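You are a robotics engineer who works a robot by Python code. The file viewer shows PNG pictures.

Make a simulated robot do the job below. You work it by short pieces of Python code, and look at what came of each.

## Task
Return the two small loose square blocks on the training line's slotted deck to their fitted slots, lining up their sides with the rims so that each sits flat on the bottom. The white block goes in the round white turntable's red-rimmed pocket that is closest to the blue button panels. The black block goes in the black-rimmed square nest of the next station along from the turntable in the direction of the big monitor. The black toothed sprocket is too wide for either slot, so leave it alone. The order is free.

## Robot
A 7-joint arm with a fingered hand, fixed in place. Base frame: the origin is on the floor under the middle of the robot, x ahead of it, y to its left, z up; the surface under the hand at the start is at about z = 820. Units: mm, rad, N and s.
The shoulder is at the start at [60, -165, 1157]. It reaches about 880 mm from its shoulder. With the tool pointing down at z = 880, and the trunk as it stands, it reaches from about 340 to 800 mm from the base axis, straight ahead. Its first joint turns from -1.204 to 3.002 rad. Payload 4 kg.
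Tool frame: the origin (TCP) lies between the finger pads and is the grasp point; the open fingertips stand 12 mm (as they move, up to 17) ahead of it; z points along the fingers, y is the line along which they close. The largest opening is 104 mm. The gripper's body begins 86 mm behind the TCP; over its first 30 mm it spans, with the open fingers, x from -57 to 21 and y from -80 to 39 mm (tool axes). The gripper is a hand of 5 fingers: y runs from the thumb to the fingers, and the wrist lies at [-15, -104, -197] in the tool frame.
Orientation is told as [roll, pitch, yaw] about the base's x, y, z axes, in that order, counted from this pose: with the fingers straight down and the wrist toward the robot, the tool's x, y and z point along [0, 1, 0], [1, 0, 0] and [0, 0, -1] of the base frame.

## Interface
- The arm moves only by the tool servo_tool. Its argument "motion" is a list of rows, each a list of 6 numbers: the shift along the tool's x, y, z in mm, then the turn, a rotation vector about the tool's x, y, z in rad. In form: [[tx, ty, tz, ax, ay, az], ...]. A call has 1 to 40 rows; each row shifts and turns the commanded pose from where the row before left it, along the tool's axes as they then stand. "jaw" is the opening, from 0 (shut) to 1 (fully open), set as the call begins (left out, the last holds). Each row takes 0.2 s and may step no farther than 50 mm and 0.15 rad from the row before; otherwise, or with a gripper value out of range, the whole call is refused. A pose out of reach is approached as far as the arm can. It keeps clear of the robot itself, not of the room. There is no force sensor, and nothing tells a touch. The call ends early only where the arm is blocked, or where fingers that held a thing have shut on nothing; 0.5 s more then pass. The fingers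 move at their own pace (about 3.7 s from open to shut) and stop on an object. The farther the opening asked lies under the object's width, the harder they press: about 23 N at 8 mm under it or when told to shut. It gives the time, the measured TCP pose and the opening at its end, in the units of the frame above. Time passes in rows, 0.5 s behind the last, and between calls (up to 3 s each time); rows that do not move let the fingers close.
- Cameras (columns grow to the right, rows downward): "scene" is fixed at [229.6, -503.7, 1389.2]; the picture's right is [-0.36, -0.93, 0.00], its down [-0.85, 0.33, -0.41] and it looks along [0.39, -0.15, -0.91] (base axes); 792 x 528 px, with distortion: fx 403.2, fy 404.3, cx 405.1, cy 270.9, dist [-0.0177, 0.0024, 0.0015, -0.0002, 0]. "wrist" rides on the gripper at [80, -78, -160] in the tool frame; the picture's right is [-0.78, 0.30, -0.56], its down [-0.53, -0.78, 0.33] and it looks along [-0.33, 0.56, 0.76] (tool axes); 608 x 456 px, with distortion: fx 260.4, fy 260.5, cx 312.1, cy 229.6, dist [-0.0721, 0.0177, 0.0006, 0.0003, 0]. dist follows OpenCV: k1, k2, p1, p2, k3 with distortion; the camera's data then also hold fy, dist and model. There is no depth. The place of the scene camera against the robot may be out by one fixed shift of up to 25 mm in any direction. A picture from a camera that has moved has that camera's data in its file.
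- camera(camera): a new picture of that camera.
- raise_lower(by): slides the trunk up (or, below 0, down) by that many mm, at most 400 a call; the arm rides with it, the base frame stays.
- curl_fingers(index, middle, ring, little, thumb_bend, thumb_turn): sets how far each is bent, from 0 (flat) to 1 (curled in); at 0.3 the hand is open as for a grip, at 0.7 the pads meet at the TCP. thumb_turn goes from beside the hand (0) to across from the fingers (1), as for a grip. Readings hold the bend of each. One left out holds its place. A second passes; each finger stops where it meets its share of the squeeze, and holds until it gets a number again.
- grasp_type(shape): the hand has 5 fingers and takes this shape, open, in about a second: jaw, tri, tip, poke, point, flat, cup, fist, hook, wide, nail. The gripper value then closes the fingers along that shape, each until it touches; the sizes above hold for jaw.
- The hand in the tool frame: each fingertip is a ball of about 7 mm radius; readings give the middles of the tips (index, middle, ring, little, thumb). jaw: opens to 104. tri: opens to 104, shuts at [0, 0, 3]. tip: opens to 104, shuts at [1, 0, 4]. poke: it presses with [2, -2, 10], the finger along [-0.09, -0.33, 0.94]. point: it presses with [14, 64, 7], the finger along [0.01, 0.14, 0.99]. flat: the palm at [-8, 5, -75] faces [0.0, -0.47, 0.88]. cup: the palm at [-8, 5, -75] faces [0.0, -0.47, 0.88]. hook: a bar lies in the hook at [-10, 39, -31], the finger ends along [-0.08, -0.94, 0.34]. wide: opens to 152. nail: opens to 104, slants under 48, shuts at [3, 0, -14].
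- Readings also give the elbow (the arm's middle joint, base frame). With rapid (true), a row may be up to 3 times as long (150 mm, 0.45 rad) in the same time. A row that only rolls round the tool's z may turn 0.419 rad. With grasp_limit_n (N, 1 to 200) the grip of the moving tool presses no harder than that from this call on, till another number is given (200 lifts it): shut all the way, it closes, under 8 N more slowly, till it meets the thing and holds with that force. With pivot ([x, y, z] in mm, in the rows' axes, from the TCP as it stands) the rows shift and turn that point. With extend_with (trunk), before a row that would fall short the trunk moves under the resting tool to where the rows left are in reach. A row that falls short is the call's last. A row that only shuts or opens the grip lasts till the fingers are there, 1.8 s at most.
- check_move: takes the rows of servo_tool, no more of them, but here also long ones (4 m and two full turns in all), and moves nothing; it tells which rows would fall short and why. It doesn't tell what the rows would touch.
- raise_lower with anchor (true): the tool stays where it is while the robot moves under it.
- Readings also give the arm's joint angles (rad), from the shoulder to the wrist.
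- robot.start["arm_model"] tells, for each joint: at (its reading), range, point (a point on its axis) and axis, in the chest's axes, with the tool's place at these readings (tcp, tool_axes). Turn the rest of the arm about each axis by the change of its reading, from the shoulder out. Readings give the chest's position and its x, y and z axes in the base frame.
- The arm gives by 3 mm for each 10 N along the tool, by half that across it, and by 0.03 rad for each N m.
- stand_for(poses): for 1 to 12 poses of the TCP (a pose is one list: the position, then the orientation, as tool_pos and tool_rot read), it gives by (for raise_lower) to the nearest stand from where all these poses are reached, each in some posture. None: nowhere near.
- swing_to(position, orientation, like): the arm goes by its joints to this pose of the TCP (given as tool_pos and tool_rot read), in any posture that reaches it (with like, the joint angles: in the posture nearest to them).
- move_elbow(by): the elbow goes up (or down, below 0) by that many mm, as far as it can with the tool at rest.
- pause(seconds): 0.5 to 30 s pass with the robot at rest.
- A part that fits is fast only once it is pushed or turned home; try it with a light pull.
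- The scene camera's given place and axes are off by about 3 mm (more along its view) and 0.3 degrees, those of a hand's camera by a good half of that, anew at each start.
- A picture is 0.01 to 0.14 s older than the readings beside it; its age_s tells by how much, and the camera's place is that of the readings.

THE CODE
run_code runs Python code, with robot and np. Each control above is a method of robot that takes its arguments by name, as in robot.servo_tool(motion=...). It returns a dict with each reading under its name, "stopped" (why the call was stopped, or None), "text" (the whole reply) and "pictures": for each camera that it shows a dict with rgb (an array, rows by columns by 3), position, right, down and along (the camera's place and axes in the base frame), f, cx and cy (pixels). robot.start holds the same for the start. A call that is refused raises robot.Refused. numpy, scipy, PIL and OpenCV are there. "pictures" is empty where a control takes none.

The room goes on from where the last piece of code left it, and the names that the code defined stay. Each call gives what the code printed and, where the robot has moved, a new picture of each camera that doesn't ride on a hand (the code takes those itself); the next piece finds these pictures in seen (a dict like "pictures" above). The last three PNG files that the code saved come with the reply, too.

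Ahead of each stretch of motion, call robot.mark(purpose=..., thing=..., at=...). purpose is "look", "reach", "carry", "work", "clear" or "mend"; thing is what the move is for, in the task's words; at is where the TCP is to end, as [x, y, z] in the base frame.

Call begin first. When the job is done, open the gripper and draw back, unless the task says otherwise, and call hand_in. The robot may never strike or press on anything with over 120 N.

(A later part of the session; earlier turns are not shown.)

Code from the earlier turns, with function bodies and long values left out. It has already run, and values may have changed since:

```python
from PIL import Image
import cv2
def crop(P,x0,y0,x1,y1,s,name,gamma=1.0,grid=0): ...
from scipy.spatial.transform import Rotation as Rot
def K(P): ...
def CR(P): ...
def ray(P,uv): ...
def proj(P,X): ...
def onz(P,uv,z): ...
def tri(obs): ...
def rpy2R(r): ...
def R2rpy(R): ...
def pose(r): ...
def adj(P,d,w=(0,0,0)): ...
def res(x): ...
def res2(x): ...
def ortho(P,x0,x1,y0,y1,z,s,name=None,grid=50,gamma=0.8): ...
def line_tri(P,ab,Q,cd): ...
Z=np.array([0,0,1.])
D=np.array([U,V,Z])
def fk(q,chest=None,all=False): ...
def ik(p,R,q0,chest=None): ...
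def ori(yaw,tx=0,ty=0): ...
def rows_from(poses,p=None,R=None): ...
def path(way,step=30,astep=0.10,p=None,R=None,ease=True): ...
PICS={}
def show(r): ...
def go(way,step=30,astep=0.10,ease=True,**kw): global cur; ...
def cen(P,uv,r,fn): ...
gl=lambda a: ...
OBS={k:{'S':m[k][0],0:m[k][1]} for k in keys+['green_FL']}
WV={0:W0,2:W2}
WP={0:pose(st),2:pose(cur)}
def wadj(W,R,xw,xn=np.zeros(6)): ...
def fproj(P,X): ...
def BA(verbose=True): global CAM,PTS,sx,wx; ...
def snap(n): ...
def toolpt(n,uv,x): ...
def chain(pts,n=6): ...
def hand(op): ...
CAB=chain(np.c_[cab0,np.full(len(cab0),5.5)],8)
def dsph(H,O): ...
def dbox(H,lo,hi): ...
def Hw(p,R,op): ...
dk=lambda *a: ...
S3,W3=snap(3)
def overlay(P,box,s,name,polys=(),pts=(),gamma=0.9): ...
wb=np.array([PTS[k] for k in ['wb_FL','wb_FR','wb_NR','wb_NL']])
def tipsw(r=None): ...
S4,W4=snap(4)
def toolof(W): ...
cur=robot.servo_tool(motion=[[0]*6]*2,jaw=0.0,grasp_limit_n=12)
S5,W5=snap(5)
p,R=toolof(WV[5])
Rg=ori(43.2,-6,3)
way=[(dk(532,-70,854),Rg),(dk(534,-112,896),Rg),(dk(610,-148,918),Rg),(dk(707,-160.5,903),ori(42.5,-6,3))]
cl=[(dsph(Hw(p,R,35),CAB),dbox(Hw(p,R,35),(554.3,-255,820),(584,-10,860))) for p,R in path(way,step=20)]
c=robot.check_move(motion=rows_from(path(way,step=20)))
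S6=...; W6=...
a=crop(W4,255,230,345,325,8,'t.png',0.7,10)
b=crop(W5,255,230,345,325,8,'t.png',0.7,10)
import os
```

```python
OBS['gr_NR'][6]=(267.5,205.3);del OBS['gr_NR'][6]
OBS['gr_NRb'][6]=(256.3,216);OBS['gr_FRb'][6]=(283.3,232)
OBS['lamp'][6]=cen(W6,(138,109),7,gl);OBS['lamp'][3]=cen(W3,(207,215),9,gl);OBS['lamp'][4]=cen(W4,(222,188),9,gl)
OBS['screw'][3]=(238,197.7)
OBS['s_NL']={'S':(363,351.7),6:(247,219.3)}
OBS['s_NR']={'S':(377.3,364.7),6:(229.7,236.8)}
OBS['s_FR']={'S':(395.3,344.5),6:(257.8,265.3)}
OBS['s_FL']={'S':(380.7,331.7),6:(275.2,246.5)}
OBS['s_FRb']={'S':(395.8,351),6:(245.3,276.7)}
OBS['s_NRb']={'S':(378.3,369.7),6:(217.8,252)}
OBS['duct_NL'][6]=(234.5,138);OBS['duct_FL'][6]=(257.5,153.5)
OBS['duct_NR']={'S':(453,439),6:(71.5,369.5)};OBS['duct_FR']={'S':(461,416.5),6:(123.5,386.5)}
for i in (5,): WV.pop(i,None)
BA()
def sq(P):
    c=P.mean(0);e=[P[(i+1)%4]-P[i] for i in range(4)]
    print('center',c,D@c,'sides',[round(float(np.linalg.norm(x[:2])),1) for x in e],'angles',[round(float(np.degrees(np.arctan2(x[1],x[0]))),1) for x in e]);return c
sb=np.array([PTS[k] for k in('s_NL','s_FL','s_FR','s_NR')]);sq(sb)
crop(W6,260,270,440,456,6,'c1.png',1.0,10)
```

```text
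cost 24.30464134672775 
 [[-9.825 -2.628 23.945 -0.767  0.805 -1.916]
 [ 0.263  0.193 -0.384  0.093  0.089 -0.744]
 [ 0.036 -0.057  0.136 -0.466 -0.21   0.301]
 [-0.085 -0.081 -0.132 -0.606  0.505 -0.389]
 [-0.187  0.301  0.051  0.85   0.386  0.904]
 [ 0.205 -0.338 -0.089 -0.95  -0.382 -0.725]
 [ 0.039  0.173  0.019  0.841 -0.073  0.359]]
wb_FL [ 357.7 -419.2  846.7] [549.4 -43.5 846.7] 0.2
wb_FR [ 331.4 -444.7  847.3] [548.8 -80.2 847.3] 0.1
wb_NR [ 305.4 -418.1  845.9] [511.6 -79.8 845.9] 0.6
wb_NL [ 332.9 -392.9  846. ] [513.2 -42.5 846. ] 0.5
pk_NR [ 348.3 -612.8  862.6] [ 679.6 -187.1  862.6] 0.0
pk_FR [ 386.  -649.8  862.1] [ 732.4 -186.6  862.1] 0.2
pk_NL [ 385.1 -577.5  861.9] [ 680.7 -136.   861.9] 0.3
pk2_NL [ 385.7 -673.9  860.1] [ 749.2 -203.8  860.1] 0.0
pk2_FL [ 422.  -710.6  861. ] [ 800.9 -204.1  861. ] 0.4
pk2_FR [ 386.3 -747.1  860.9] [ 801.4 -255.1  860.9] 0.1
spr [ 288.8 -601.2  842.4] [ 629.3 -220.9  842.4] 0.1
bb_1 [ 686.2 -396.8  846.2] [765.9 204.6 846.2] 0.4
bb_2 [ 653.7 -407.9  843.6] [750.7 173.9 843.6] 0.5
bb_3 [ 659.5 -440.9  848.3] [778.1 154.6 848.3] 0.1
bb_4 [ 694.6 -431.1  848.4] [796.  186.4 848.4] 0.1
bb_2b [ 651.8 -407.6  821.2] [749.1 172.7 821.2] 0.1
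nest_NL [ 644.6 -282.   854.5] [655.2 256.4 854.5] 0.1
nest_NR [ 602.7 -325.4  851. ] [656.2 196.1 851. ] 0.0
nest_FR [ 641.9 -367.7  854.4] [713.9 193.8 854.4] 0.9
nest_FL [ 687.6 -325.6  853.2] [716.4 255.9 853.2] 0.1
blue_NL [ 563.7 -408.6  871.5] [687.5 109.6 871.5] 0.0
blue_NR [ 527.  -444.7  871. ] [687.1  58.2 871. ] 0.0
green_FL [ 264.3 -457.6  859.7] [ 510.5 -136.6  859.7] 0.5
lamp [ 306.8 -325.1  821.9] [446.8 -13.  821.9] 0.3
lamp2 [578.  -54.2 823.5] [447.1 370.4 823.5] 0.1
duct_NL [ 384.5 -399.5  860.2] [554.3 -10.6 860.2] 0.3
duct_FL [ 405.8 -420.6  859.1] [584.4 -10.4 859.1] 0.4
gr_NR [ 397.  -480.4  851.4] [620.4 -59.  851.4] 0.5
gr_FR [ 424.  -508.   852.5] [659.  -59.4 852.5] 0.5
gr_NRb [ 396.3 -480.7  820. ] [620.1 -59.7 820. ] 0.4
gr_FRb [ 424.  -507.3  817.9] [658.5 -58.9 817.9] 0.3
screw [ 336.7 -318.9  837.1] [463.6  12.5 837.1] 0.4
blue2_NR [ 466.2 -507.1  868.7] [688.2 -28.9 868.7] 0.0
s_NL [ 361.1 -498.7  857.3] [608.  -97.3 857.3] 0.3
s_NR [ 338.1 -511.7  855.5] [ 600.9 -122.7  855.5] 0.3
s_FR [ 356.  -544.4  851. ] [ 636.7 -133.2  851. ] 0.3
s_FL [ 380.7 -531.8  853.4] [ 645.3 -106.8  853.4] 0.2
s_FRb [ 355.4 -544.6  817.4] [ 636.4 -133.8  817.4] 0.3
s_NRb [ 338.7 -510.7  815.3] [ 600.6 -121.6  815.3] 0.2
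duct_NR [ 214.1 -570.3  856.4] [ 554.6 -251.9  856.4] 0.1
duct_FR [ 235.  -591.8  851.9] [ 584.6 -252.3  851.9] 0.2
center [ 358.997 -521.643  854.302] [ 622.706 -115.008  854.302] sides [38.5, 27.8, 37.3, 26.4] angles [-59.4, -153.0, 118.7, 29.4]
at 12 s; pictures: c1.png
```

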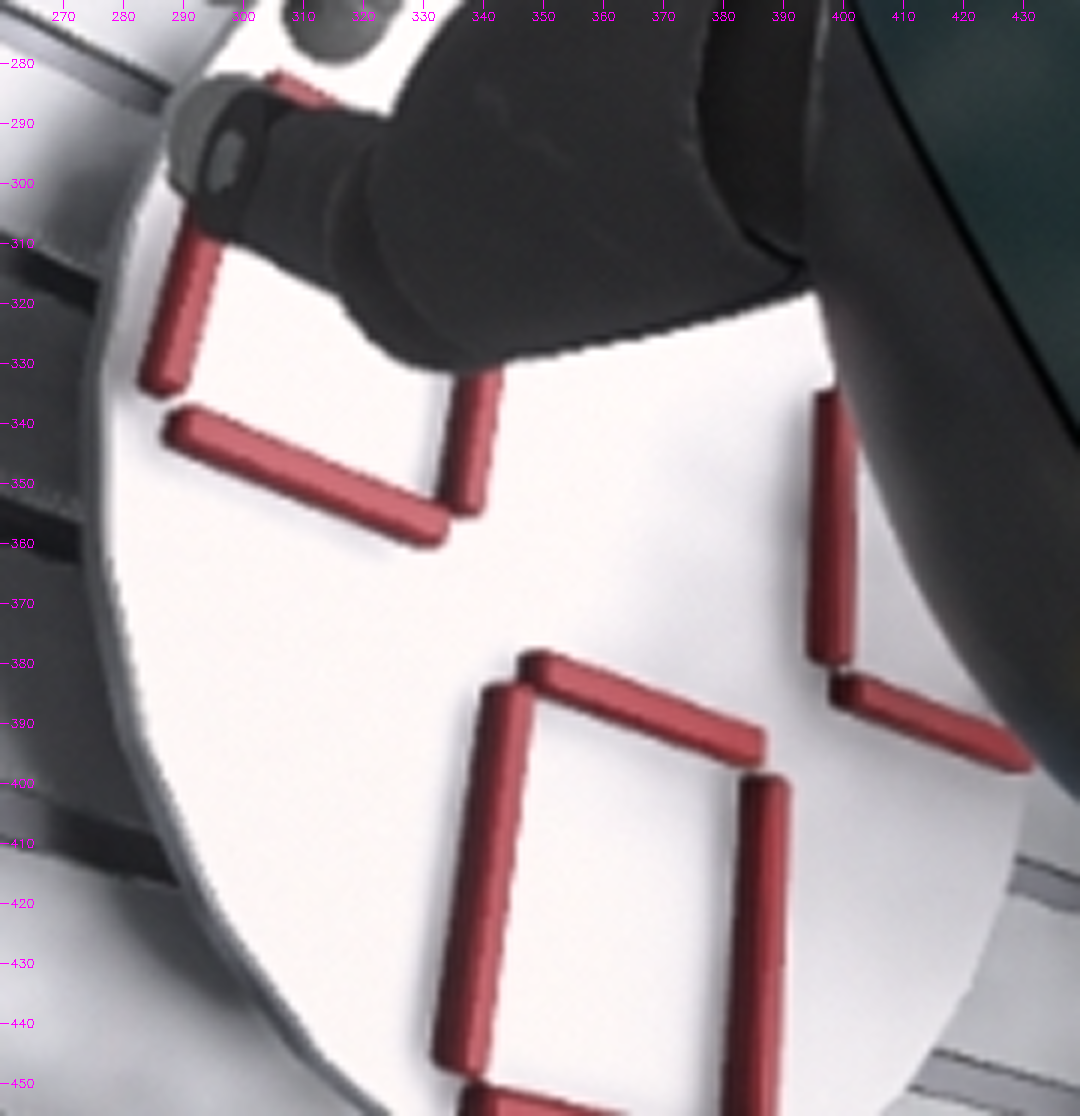

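```python
yaw=29.3;Ry=ori(yaw);sdir=-Ry[:,1];piv=sb.mean(0)+13.2*sdir;piv[2]=820
def tcp_for(s,h,half=37.5): return piv+sdir*(s+half)+Z*(h+3.8)
way=[(tcp_for(-37,66),ori(31,-1,0)),(tcp_for(-39.5,29),Ry)]
print([D@w[0] for w in way],len(path(way,step=7)))
print(np.min([(dsph(Hw(p,R,60),CAB),dbox(Hw(p,R,60),(554.3,-255,820),(584.4,-10,860)),dbox(Hw(p,R,60),(620,-59.5,820),(659,0,853))) for p,R in path(way,step=7)],0))
robot.mark(purpose='mend',thing='white block',at=way[-1][0].tolist())
go(way,step=7,jaw=0.58)
S7,W7=snap(7)
_=overlay(W7,(230,190,380,350),6,'c1.png',[sb],tipsw())
print((tipsw()-piv)@np.array([sdir,Ry[:,0],Z]).T); p,R=toolof(WV[7]);print(D@p,np.degrees(R2rpy(R)))
```

```text
[array([ 618.999, -128.197,  889.8  ]), array([ 619.676, -125.791,  852.8  ])] 16
[29.88  14.608 16.955]
t 16.1 stopped None pos [ 349.8 -526.4  853.9] deck [ 619.567 -124.875  853.9  ] rpy [-0.115  0.    29.565] open 59.9 bend [0.47, 0.47, 0.95, 0.96, 0.47, 1.0] 
 tips [[8.9, 37.2, 3.6], [-7.8, 36.6, 3.9], [-25.0, -7.5, -55.3], [-36.0, -8.9, -61.3], [0.1, -37.7, 2.7]] 
 q [1.325, 1.864, -1.719, 1.637, 2.241, -0.784, -1.121] elbow [-17.7, -493.8, 1173.1] chest [1.4, -5.0, 1156.9]
[[-40.011   9.417  30.282]
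 [-39.488  -7.286  30.016]
 [  4.533 -24.571  89.25 ]
 [  5.882 -35.566  95.272]
 [ 34.848   0.273  31.2  ]]
[ 619.662 -125.001  855.116] [-0.138 -0.192 29.711]
at 16 s; pictures: scene, w.png, c1.png
```

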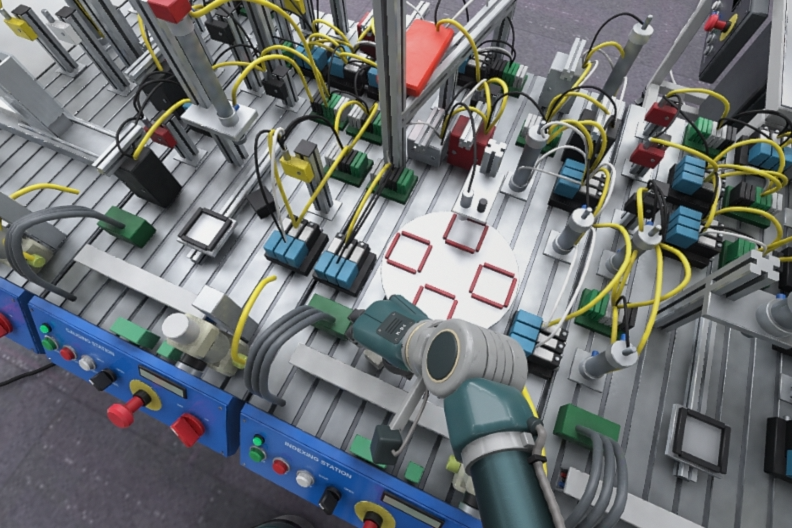

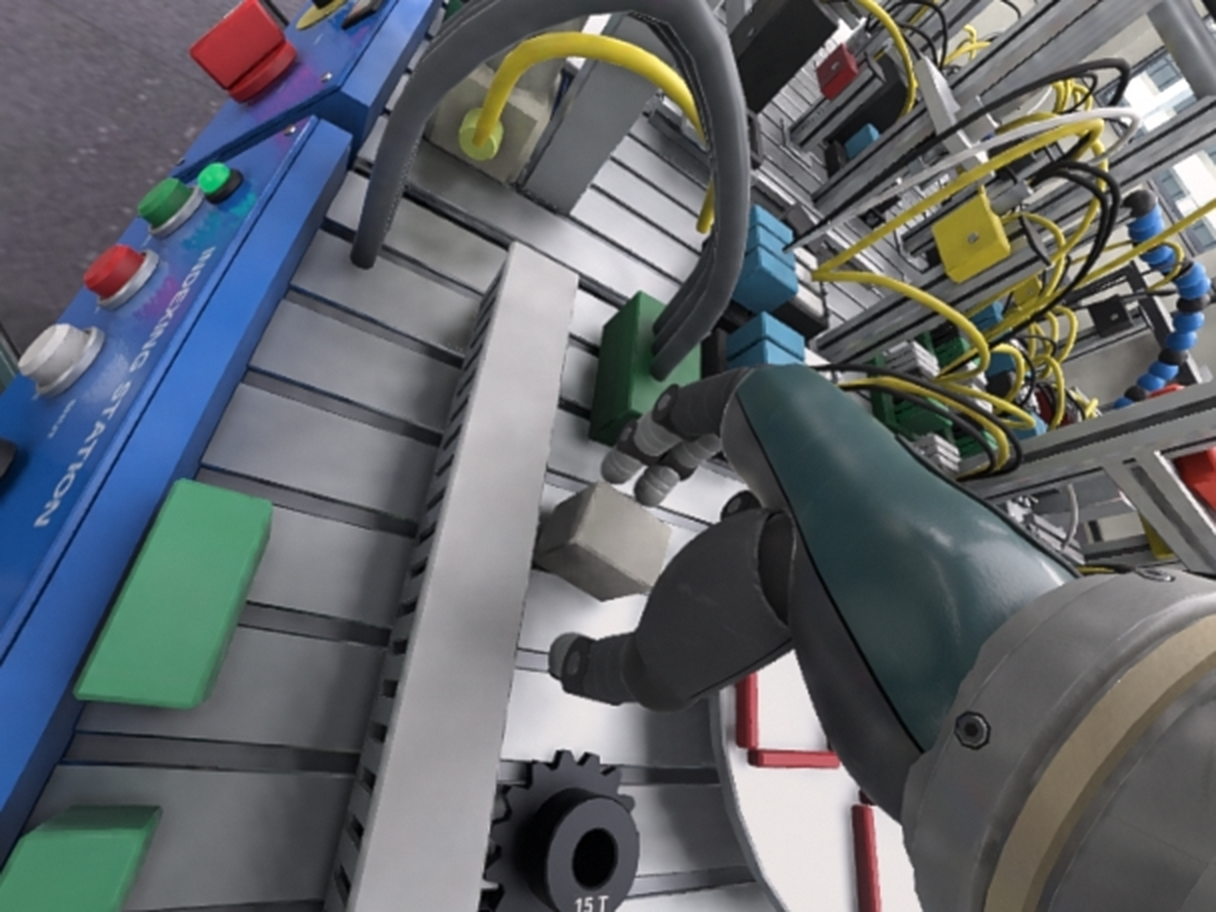

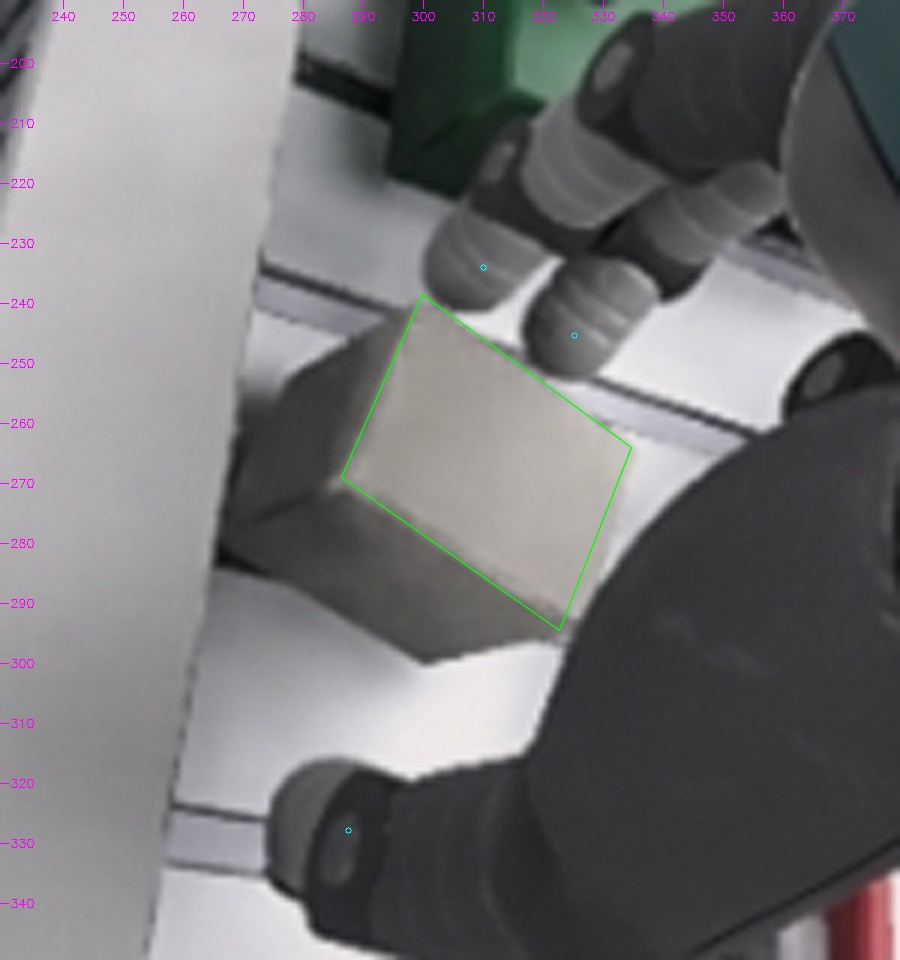

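```python
OBS['s_NL'][7]=(299,238.3);OBS['s_NR'][7]=(286.5,269.5);OBS['s_FL'][7]=(335.5,264);OBS['s_FRb'][7]=(300.3,300.5)
OBS['lamp'][7]=cen(W7,(107,89),9,gl);OBS['duct_NL'][7]=(257,120.5);OBS['duct_FL'][7]=(289.5,137.5);OBS['gr_NRb'][7]=(293.7,219)
BA(False)
for k in ('s_NL','s_FL','s_FR','s_NR','s_FRb','gr_NRb','gr_FRb','pk_NR'): print(k,D@PTS[k])
sb=np.array([PTS[k] for k in('s_NL','s_FL','s_FR','s_NR')]);sq(sb)
s0,h0=-33.0,27.0
poses=[(tcp_for(-36,27.3,37),Ry),(tcp_for(s0,h0,37),Ry)]
for th in np.radians([5,11,17,23,29,35,41,47,52]):
    poses.append((tcp_for(s0*np.cos(th)+h0*np.sin(th),-s0*np.sin(th)+h0*np.cos(th),37),Ry))
print(min(dbox(Hw(p,R,60),(554.3,-255,820),(584.4,-10,860)) for p,R in poses))
robot.mark(purpose='mend',thing='white block',at=poses[-1][0].tolist())
cur=robot.servo_tool(motion=rows_from(poses));show(cur)
S8,W8=snap(8)
_=overlay(W8,(220,190,370,350),6,'c1.png',[sb],tipsw())
```

```text
cost 31.37041856635392 
 [[-9.251 -2.49  23.47  -0.823  1.132 -1.915]
 [ 0.124  0.752 -0.41   0.357 -0.251 -0.736]
 [-0.035 -0.082  0.14  -0.573  0.164  0.123]
 [-0.075 -0.112 -0.112 -0.656  0.443 -0.43 ]
 [-0.165  0.294  0.066  0.864  0.304  0.839]
 [ 0.213 -0.34  -0.086 -0.945 -0.4   -0.734]
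 [-0.076  0.203  0.194  1.449 -0.264  0.729]
 [ 0.151  0.034 -0.218 -0.248  0.162 -0.129]]
s_NL [607.959 -96.594 856.915]
s_FL [ 644.976 -106.992  855.023]
s_FR [ 636.54  -133.061  852.1  ]
s_NR [ 600.804 -122.877  856.673]
s_FRb [ 636.143 -133.826  819.653]
gr_NRb [620.061 -59.696 820.412]
gr_FRb [658.275 -59.022 819.075]
pk_NR [ 679.347 -186.752  863.552]
center [ 358.99  -521.456  855.178] [ 622.57  -114.881  855.178] sides [38.5, 27.4, 37.2, 27.2] angles [-60.7, -152.9, 119.1, 29.8]
6.739359439141648
t 18.7 stopped None pos [ 312.  -547.9  866.9] deck [ 608.041 -166.806  866.9  ] rpy [ 0.    -0.115 29.221] open 60.1 bend [0.47, 0.47, 0.95, 0.96, 0.47, 1.0] 
 tips [[8.9, 37.2, 3.6], [-7.8, 36.6, 3.9], [-25.0, -7.5, -55.3], [-36.0, -8.9, -61.3], [0.1, -37.7, 2.7]] 
 q [1.339, 1.957, -1.716, 1.634, 2.279, -0.853, -1.197] elbow [-46.8, -487.5, 1179.6] chest [1.0, -5.1, 1156.9]
at 19 s; pictures: scene, w.png, c1.png
```

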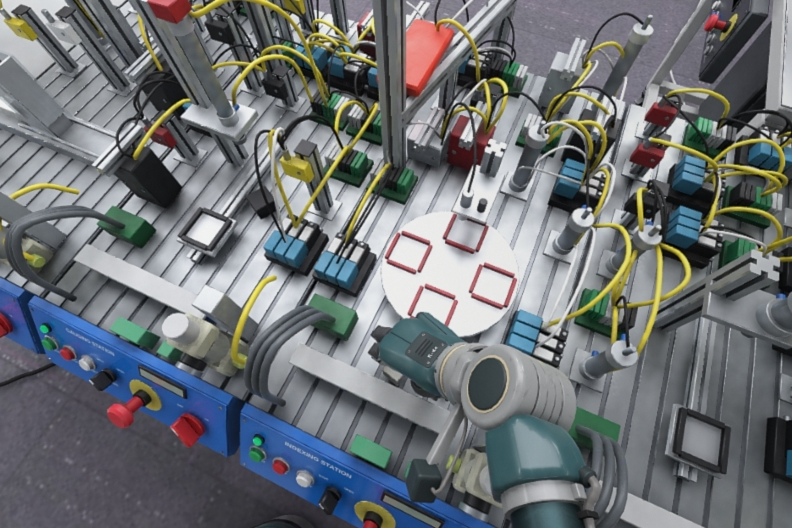

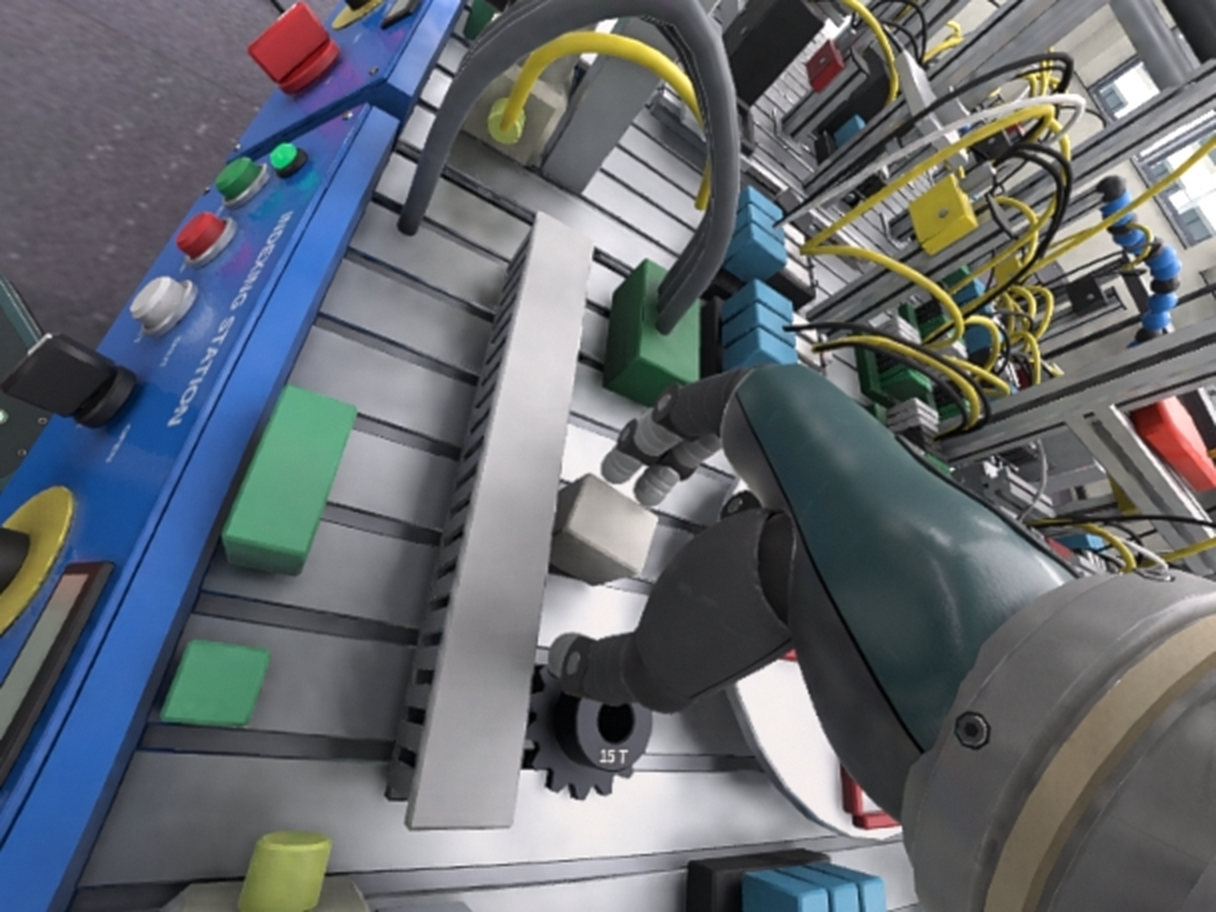

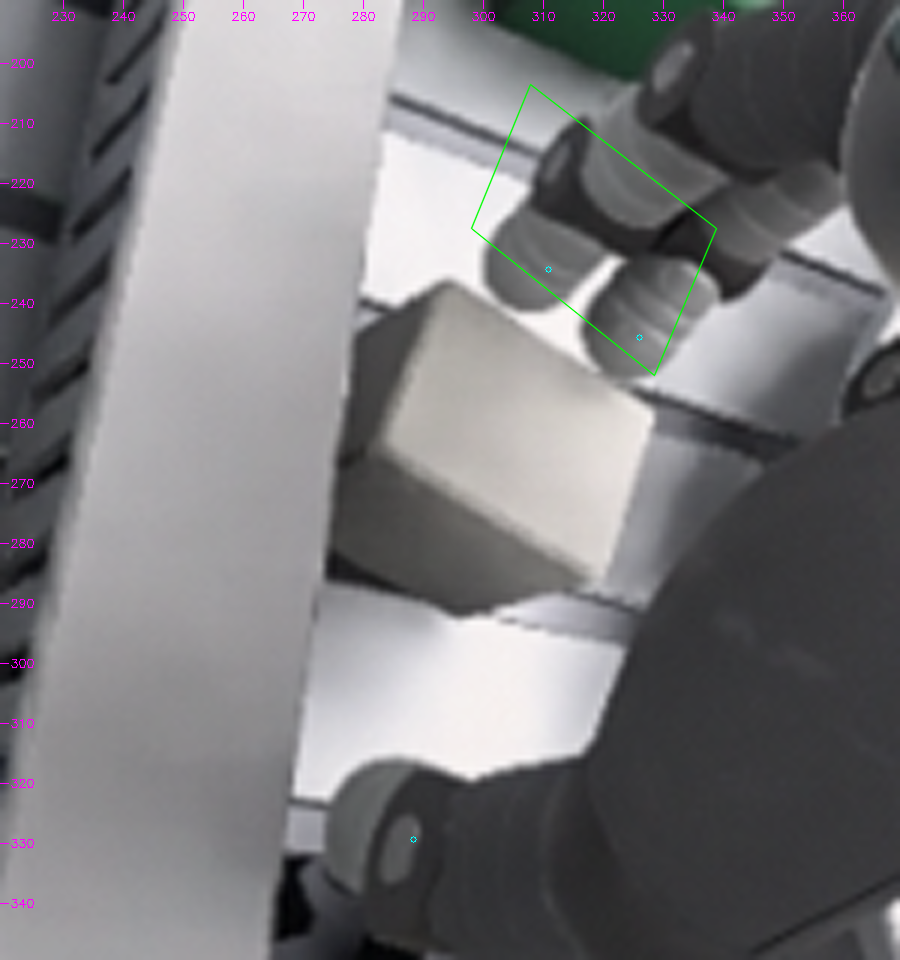

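```python
uv=[(293.7,235.3),(329,258),(319.3,287.5),(282.5,264.3)]
for z in (846,856):
    sq(onz(W8,uv,z))
print(D@onz(W8,(296,292.7),820), D@onz(W8,uv[2],856),D@onz(W8,uv[2],846))
print((tipsw()-piv)@np.array([sdir,Ry[:,0],Z]).T,(onz(W8,uv,856)-piv)@np.array([sdir,Ry[:,0],Z]).T)
crop(S8,350,310,450,410,10,'c1.png',0.8,10)
crop(W8,265,220,345,305,12,'c2.png',0.8,5)
```

```text
center [ 335.102 -539.812  846.   ] [ 618.657 -144.752  846.   ] sides [39.9, 30.2, 38.6, 28.8] angles [-60.0, -151.8, 117.9, 30.8]
center [ 327.883 -538.417  856.   ] [ 612.566 -148.87   856.   ] sides [37.7, 28.5, 36.5, 27.2] angles [-60.0, -151.8, 117.9, 30.8]
[ 625.883 -166.588  820.   ] [ 626.279 -167.63   856.   ] [ 633.178 -164.616  846.   ]
[[  3.415   8.95   43.374]
 [  4.037  -7.749  43.073]
 [ 48.279 -24.888 102.185]
 [ 49.706 -35.886 108.182]
 [ 78.328   0.254  44.125]] [[  8.454  19.499  36.   ]
 [  8.022 -18.203  36.   ]
 [ 36.491 -17.679  36.   ]
 [ 35.601  18.779  36.   ]]
at 19 s; pictures: c1.png, c2.png
```

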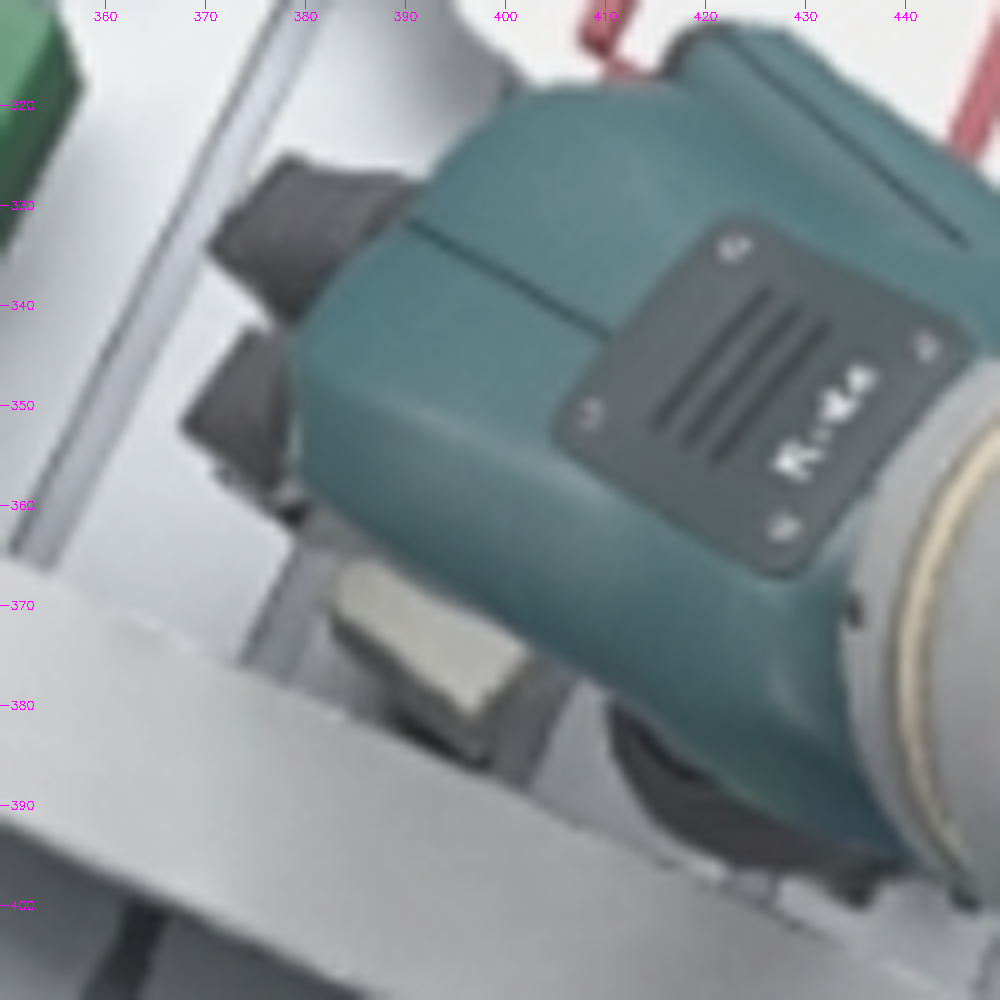

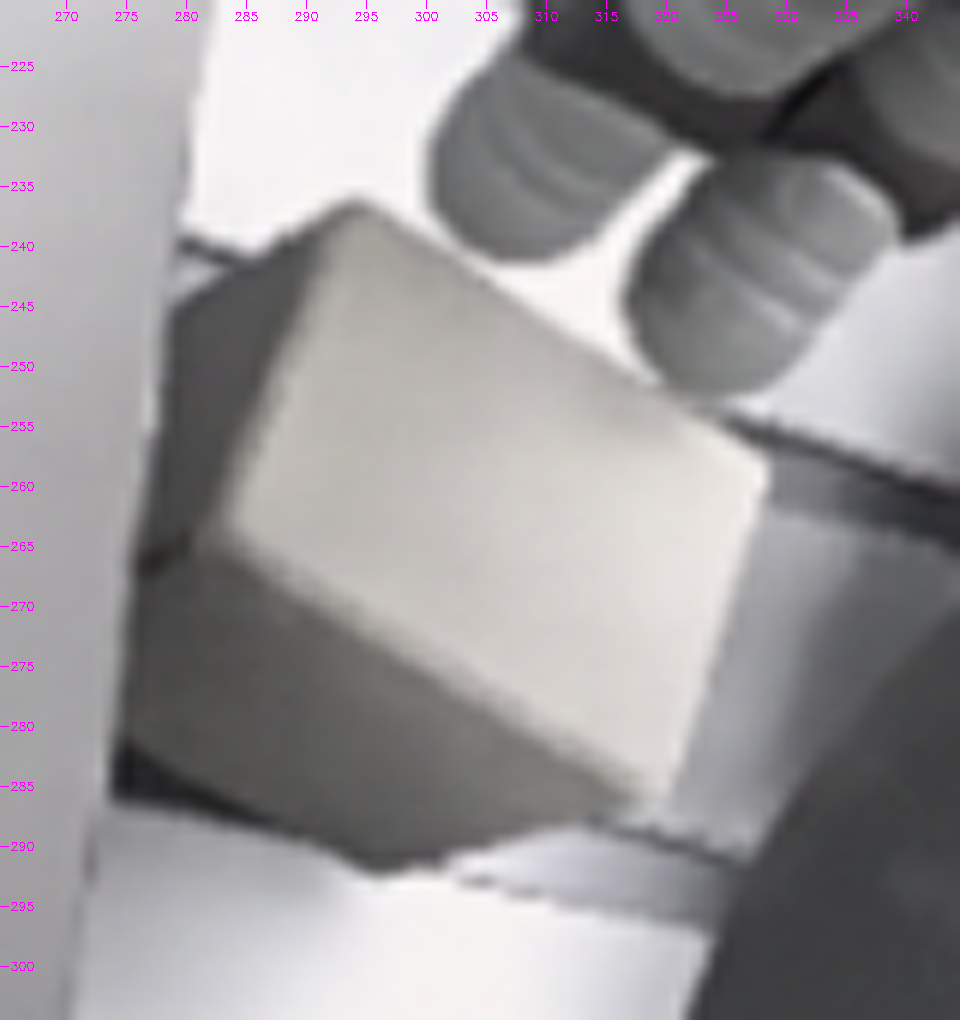

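```python
ids=[0,2,3,4,6,7,8]
pcs=np.array([WP[i][1].T@(WV[i]['position']-WP[i][0]) for i in ids]);print(pcs,pcs.mean(0))
pct=pcs.mean(0);Rct=Rot.from_matrix([WP[i][1].T@CR(WV[i]) for i in ids]).mean().as_matrix()
def best(n):
    a,A_=toolof(WV[n]);b,B_=WP[n];return (a+b)/2,Rot.from_matrix([A_,B_]).mean().as_matrix()
OBS['lamp'][8]=cen(W8,(142,78),8,gl);OBS['duct_NL'][8]=(269,105);OBS['duct_FL'][8]=(297.5,121)
OBS['t_NL']={'S':(383,370.7),8:(293.7,235.3)};OBS['t_NR']={'S':(396.7,381),8:(282.5,264.3)}
OBS['duct_NR'][8]=(203.5,414);OBS['duct_FR'][8]=(256,413.5)
BA(False);print(D@PTS['t_NL'],D@PTS['t_NR'],D@PTS['duct_NR'],D@PTS['duct_FR'])
top=onz(CAM[8],uv,856.5);sq(top)
p,R=best(8);F=np.array([sdir,Ry[:,0],Z]).T
print((p+np.array(cur['fingertips'])@R.T-piv)@F,(top-piv)@F)
se=((top.mean(0)-piv)@sdir)-13.2;print('edge s',se)
poses=[(tcp_for(se-3,46,37),Ry),(tcp_for(se+2.5,46.5,37),Ry),(tcp_for(se+3.8,44,37),Ry),(tcp_for(se+3.8,41.2,37),Ry)]
robot.mark(purpose='mend',thing='white block',at=poses[-1][0].tolist())
cur=robot.servo_tool(motion=rows_from(poses,*best(8)));show(cur)
S9,W9=snap(9)
p,R=best(9);print((p+np.array(cur['fingertips'])@R.T-piv)@F)
_=overlay(W9,(265,210,355,305),10,'c1.png',[top],tipsw())
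```

```text
[[  80.452  -77.66  -159.439]
 [  79.004  -76.161 -159.163]
 [  78.554  -77.923 -160.365]
 [  81.472  -76.288 -160.228]
 [  80.826  -78.587 -160.584]
 [  80.192  -78.495 -160.361]
 [  80.92   -77.365 -158.655]] [  80.203  -77.497 -159.828]
cost 38.222811619424775 
 [[-9.377 -2.342 24.477 -1.001  1.646 -1.829]
 [ 0.431  0.543 -0.706  0.115  0.131 -0.543]
 [-0.06  -0.072  0.141 -0.655  0.313  0.32 ]
 [-0.078 -0.114 -0.101 -0.659  0.386 -0.432]
 [-0.196  0.273  0.033  0.742  0.436  0.881]
 [ 0.177 -0.379 -0.123 -1.1   -0.272 -0.724]
 [-0.134  0.17   0.172  0.898 -0.102  0.28 ]
 [ 0.137 -0.013 -0.41  -0.735  0.319 -0.218]
 [ 0.163  0.119  0.242  1.54  -0.762  0.212]]
[ 594.649 -133.472  862.641] [ 591.407 -156.125  855.63 ] [ 554.377 -251.76   857.457] [ 584.284 -251.856  859.176]
center [ 327.91 -537.8   856.5 ] [ 612.149 -148.414  856.5  ] sides [37.7, 28.5, 36.5, 27.2] angles [-60.1, -151.8, 117.9, 30.8]
[[  3.435   9.176  42.784]
 [  4.07   -7.523  42.488]
 [ 48.311 -24.612 101.615]
 [ 49.745 -35.607 107.615]
 [ 78.355   0.535  43.553]] [[  8.092  20.013  36.5  ]
 [  7.692 -17.689  36.5  ]
 [ 36.197 -17.138  36.5  ]
 [ 35.283  19.309  36.5  ]]
edge s 8.61619729227898
t 19.6 stopped None pos [ 305.6 -550.4  868.8] deck [ 605.283 -173.1    868.8  ] rpy [-0.229 -0.401 29.049] open 60.0 bend [0.47, 0.47, 0.95, 0.96, 0.47, 1.0] 
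 tips [[8.9, 37.2, 3.6], [-9.7, 37.1, 4.5], [-25.0, -7.5, -55.3], [-36.0, -8.9, -61.3], [0.1, -37.7, 2.7]] 
 q [1.346, 1.972, -1.724, 1.627, 2.295, -0.862, -1.222] elbow [-50.2, -486.2, 1178.3] chest [-0.4, -5.3, 1156.3]
[[ 10.822   8.928  45.265]
 [ 10.997  -9.675  44.437]
 [ 56.068 -24.543 103.993]
 [ 57.557 -35.513 110.026]
 [ 85.764   0.459  45.691]]
at 20 s; pictures: scene, w.png, c1.png
```

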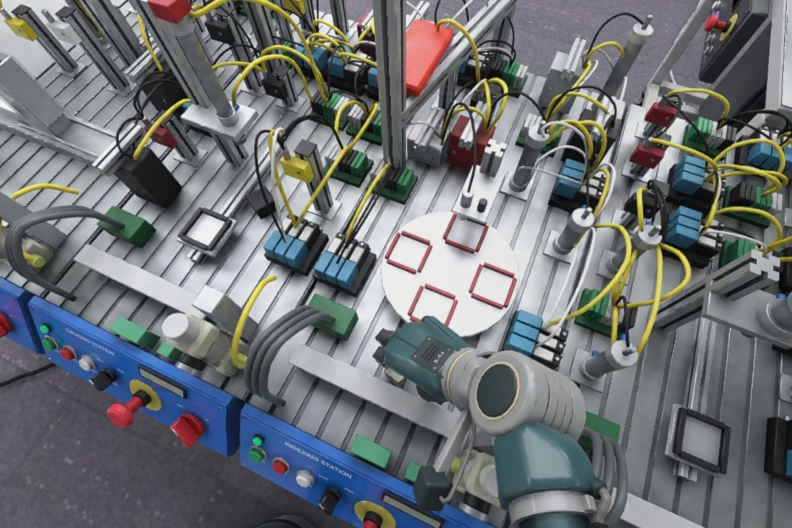

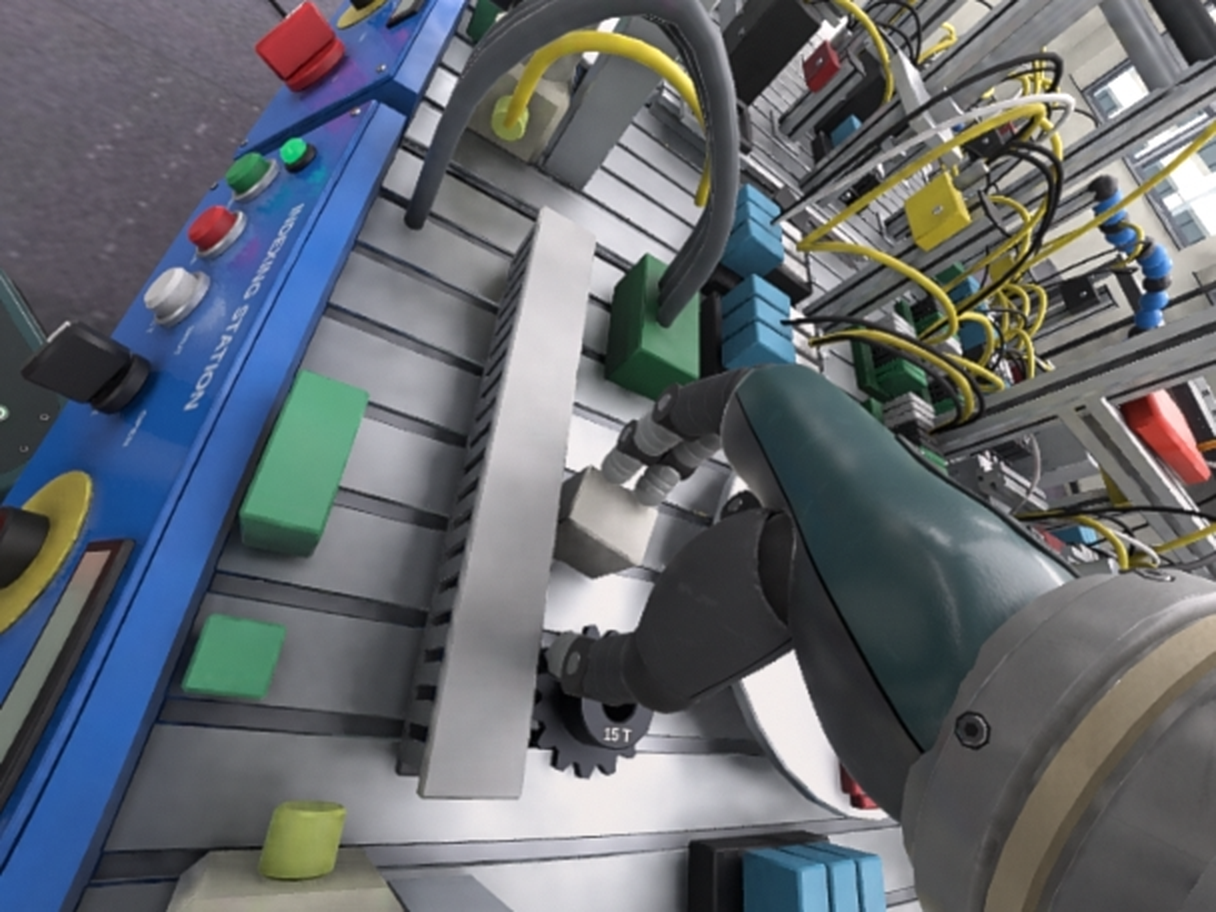

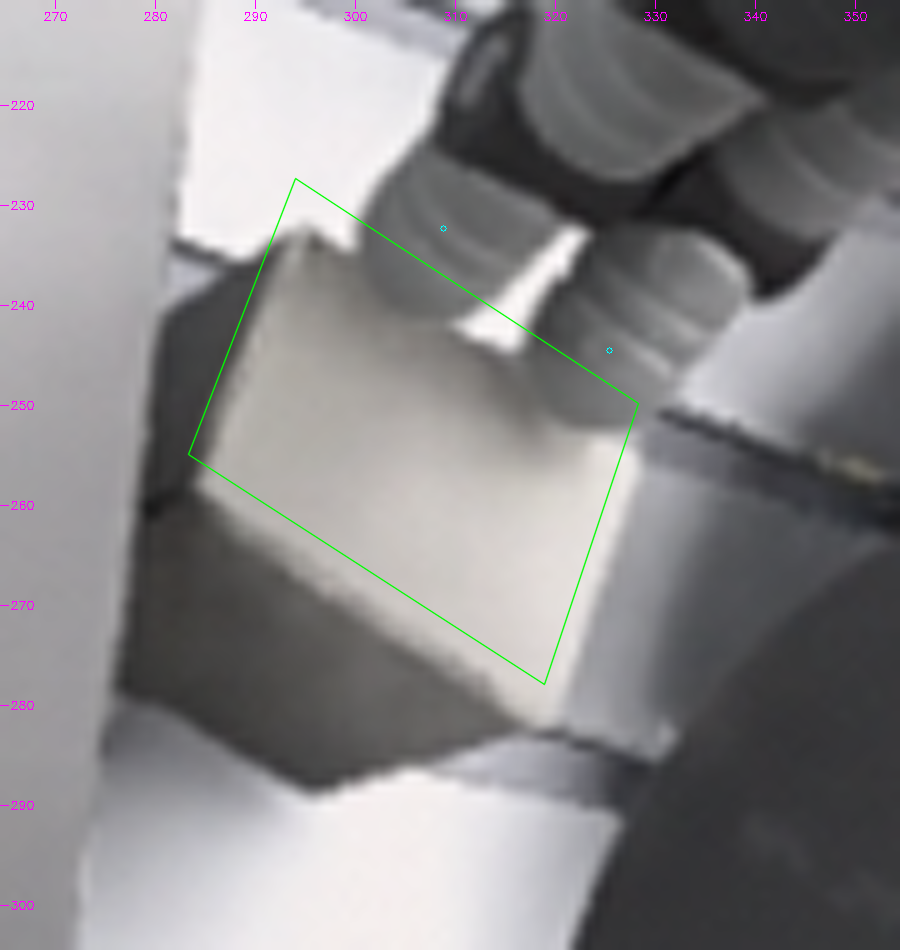

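```python
print(cur['text'])
for i in (8,9):
    p,R=toolof(WV[i]);print(i,(p-piv)@F,np.degrees(R2rpy(R)),(WP[i][0]-piv)@F)
uv9=[(294.5,231.5),(329,253.8),(319.7,283),(283.5,258.7)]
t9=onz(W9,uv9,856.5);print((t9-piv)@F,(onz(W9,(296,289.5),820)-piv)@F,(onz(CAM[8],(296,292.7),820)-piv)@F)
a=crop(S8,360,335,420,400,11,'t.png',0.8,10);b=crop(S9,360,335,420,400,11,'t.png',0.8,10);os.remove('t.png')
Image.fromarray(np.hstack([a,b])).save('c3.png')
g8=cv2.cvtColor(W8['rgb'],7);g9=cv2.cvtColor(W9['rgb'],7)
ks=['lamp','duct_NL','duct_FL','duct_NR','duct_FR','gr_NRb','green_FL']
a=fproj(CAM[8],np.array([PTS[k] for k in ks])).astype(np.float32)
b,s_,e_=cv2.calcOpticalFlowPyrLK(g8,g9,a,None,winSize=(11,11),maxLevel=2)
print(b-fproj(W9,np.array([PTS[k] for k in ks])))
```

```text
time_s: 19.6
tool_pos: [305.6, -550.4, 868.8]
tool_rot: [-0.004, -0.007, 0.507]
opening: 60.0
shape: tri
bend: [0.47, 0.47, 0.95, 0.96, 0.47, 1.0]
fingertips: [[8.9, 37.2, 3.6], [-9.7, 37.1, 4.5], [-25.0, -7.5, -55.3], [-36.0, -8.9, -61.3], [0.1, -37.7, 2.7]]
joint angles: [1.346, 1.972, -1.724, 1.627, 2.295, -0.862, -1.222]
elbow: [-50.2, -486.2, 1178.3]
joints allow a turn about the tool's z of: [0.524, -2.269]
trunk travel left (down, up): [-652.0, 258.0]
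chest position: [-0.4, -5.3, 1156.3]
chest axes: [[1.0, 0.0, 0.0001], [0.0, 1.0, 0.0039], [-0.0001, -0.0039, 1.0]]
8 [40.687  0.61  45.741] [-0.034 -0.089 29.137] [40.634  0.101 46.9  ]
9 [48.729 -0.643 48.494] [-0.22  -0.377 29.05 ] [47.439  1.053 48.8  ]
[[ 11.317  18.174  36.5  ]
 [ 10.758 -19.583  36.5  ]
 [ 39.783 -19.265  36.5  ]
 [ 38.006  17.905  36.5  ]] [ 39.639 -18.458   0.   ] [ 35.045 -16.662   0.   ]
[[0.952 1.163]
 [0.97  1.363]
 [1.336 2.081]
 [1.829 2.251]
 [1.924 2.431]
 [0.493 1.189]
 [1.147 3.258]]
at 20 s; pictures: c3.png
```

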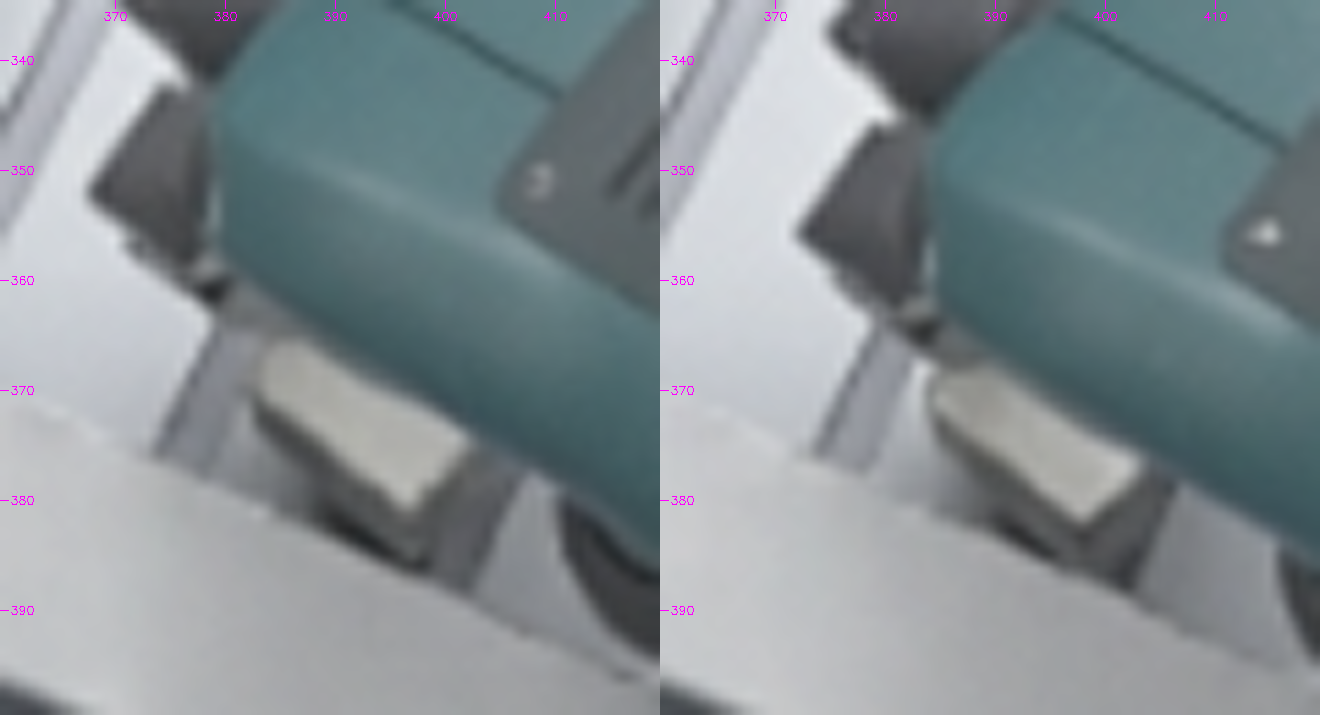

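```python
S10,W10=snap(10);os.remove('w.png')
p,R=toolof(WV[10]);print((p-piv)@F,np.degrees(R2rpy(R)))
a=crop(W9,275,215,345,295,10,'t.png',0.8,5);b=crop(W10,275,215,345,295,10,'t.png',0.8,5);os.remove('t.png')
Image.fromarray(np.hstack([a,b])).save('c3.png')
for i in (7,8,9):
    r=PICS[i][2];a,b=fk(r['joint angles'],r['chest position']);print(i,(a-piv)@F,(WP[i][0]-piv)@F)
print(robot.check_move(motion=[[0]*6])['text'],tipsw())
```

```text
[48.729 -0.643 48.494] [-0.22  -0.377 29.05 ]
7 [-4.873  2.483 35.937] [-2.852  0.352 33.9  ]
8 [37.985  2.721 49.084] [40.634  0.101 46.9  ]
9 [47.056  2.527 49.407] [47.439  1.053 48.8  ]
every row is in reach
fingertips at the last pose, as now bent (base frame): [[333.0, -526.0, 861.0], [342.0, -542.0, 861.0], [311.0, -577.0, 920.0], [316.0, -587.0, 926.0], [272.0, -571.0, 862.0]] [[ 333.827 -524.558  865.425]
 [ 342.778 -540.867  864.599]
 [ 310.736 -575.891  924.146]
 [ 314.805 -586.187  930.18 ]
 [ 272.616 -568.618  865.836]]
at 20 s; pictures: scene, c3.png
```

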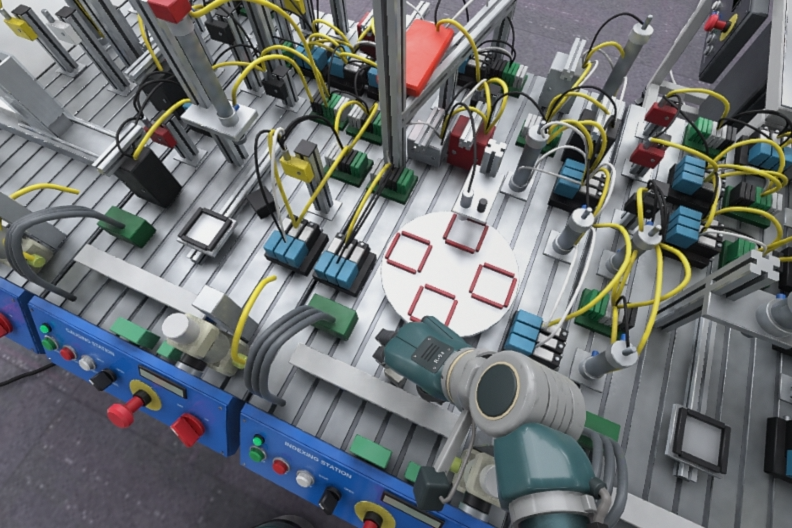

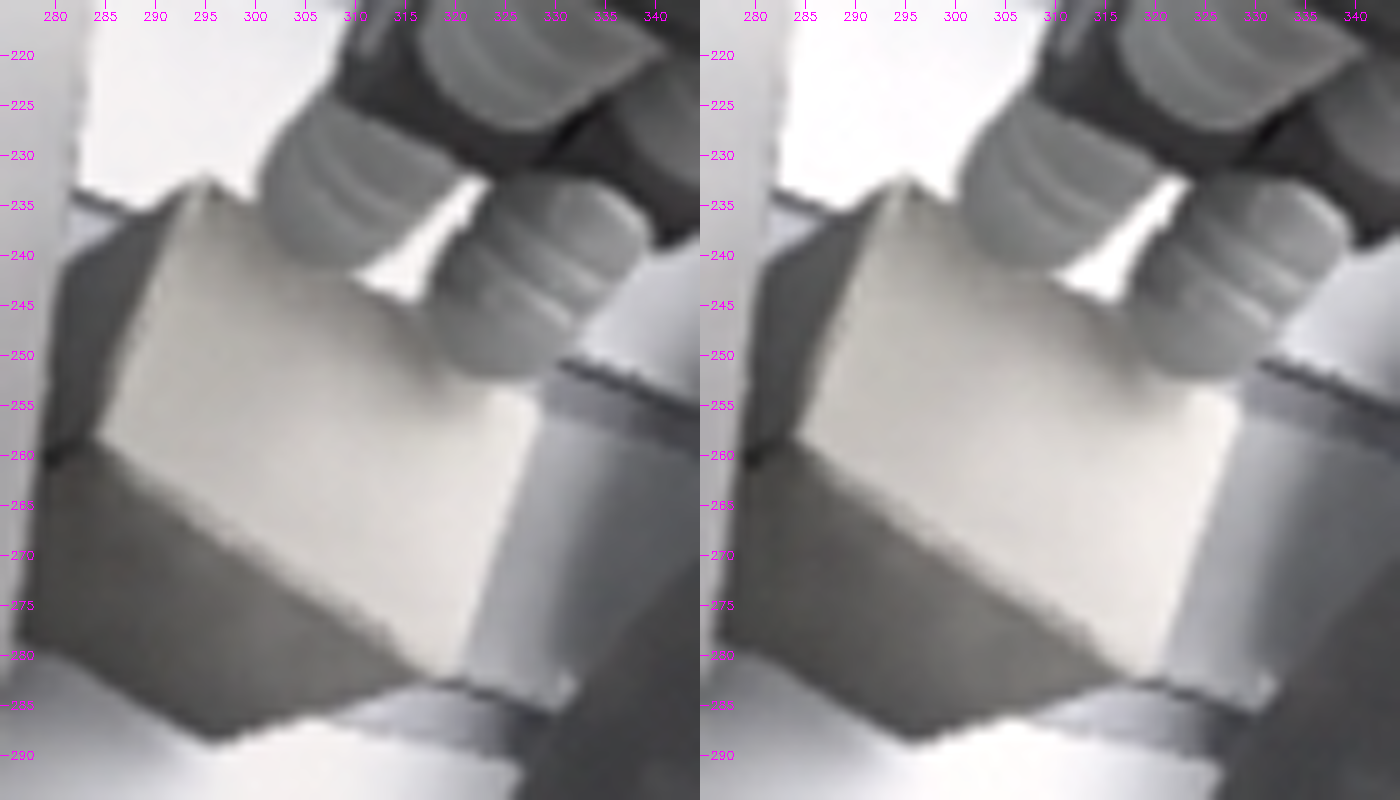

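```python
pts=[]
for th,Rr in [(0,41.2),(5,41.7),(11,42.1),(17,42.3),(23,42.3),(29,42.0),(35,42.0),(41,42.0),(47,42.3)]:
    t=np.radians(th);a=-(1.5+7*t);pts.append((a*np.cos(t)+Rr*np.sin(t),-a*np.sin(t)+Rr*np.cos(t)))
pts+=[(32,32.5),(38,31),(44,30),(50,29)]
pts=np.array(pts);print(pts)
rows=[[0,float(d[0]),float(-d[1]),0,0,0] for d in np.diff(pts,axis=0)]
robot.mark(purpose='mend',thing='white block',at=tcp_for(10.5-50,29,37).tolist())
cur=robot.servo_tool(motion=rows);show(cur)
S11,W11=snap(11)
_=overlay(W11,(250,200,370,340),7,'c1.png',[],tipsw())
```

```text
[[-1.5   41.2  ]
 [ 1.532 41.725]
 [ 5.241 41.869]
 [ 8.947 41.497]
 [12.561 40.621]
 [15.951 39.179]
 [19.359 37.717]
 [22.642 35.968]
 [25.997 34.145]
 [32.    32.5  ]
 [38.    31.   ]
 [44.    30.   ]
 [50.    29.   ]]
t 22.5 stopped None pos [ 349.7 -525.6  852.3] deck [ 618.931 -124.38   852.3  ] rpy [ 0.    -0.057 29.106] open 61.4 bend [0.47, 0.46, 0.95, 0.96, 0.46, 1.0] 
 tips [[8.9, 37.2, 3.6], [-9.0, 37.6, 4.0], [-25.0, -7.5, -55.3], [-36.0, -8.9, -61.3], [0.1, -37.7, 2.7]] 
 q [1.314, 1.862, -1.716, 1.639, 2.241, -0.773, -1.112] elbow [-17.2, -492.6, 1174.0] chest [0.1, -5.5, 1156.6]
at 22 s; pictures: scene, w.png, c1.png
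```

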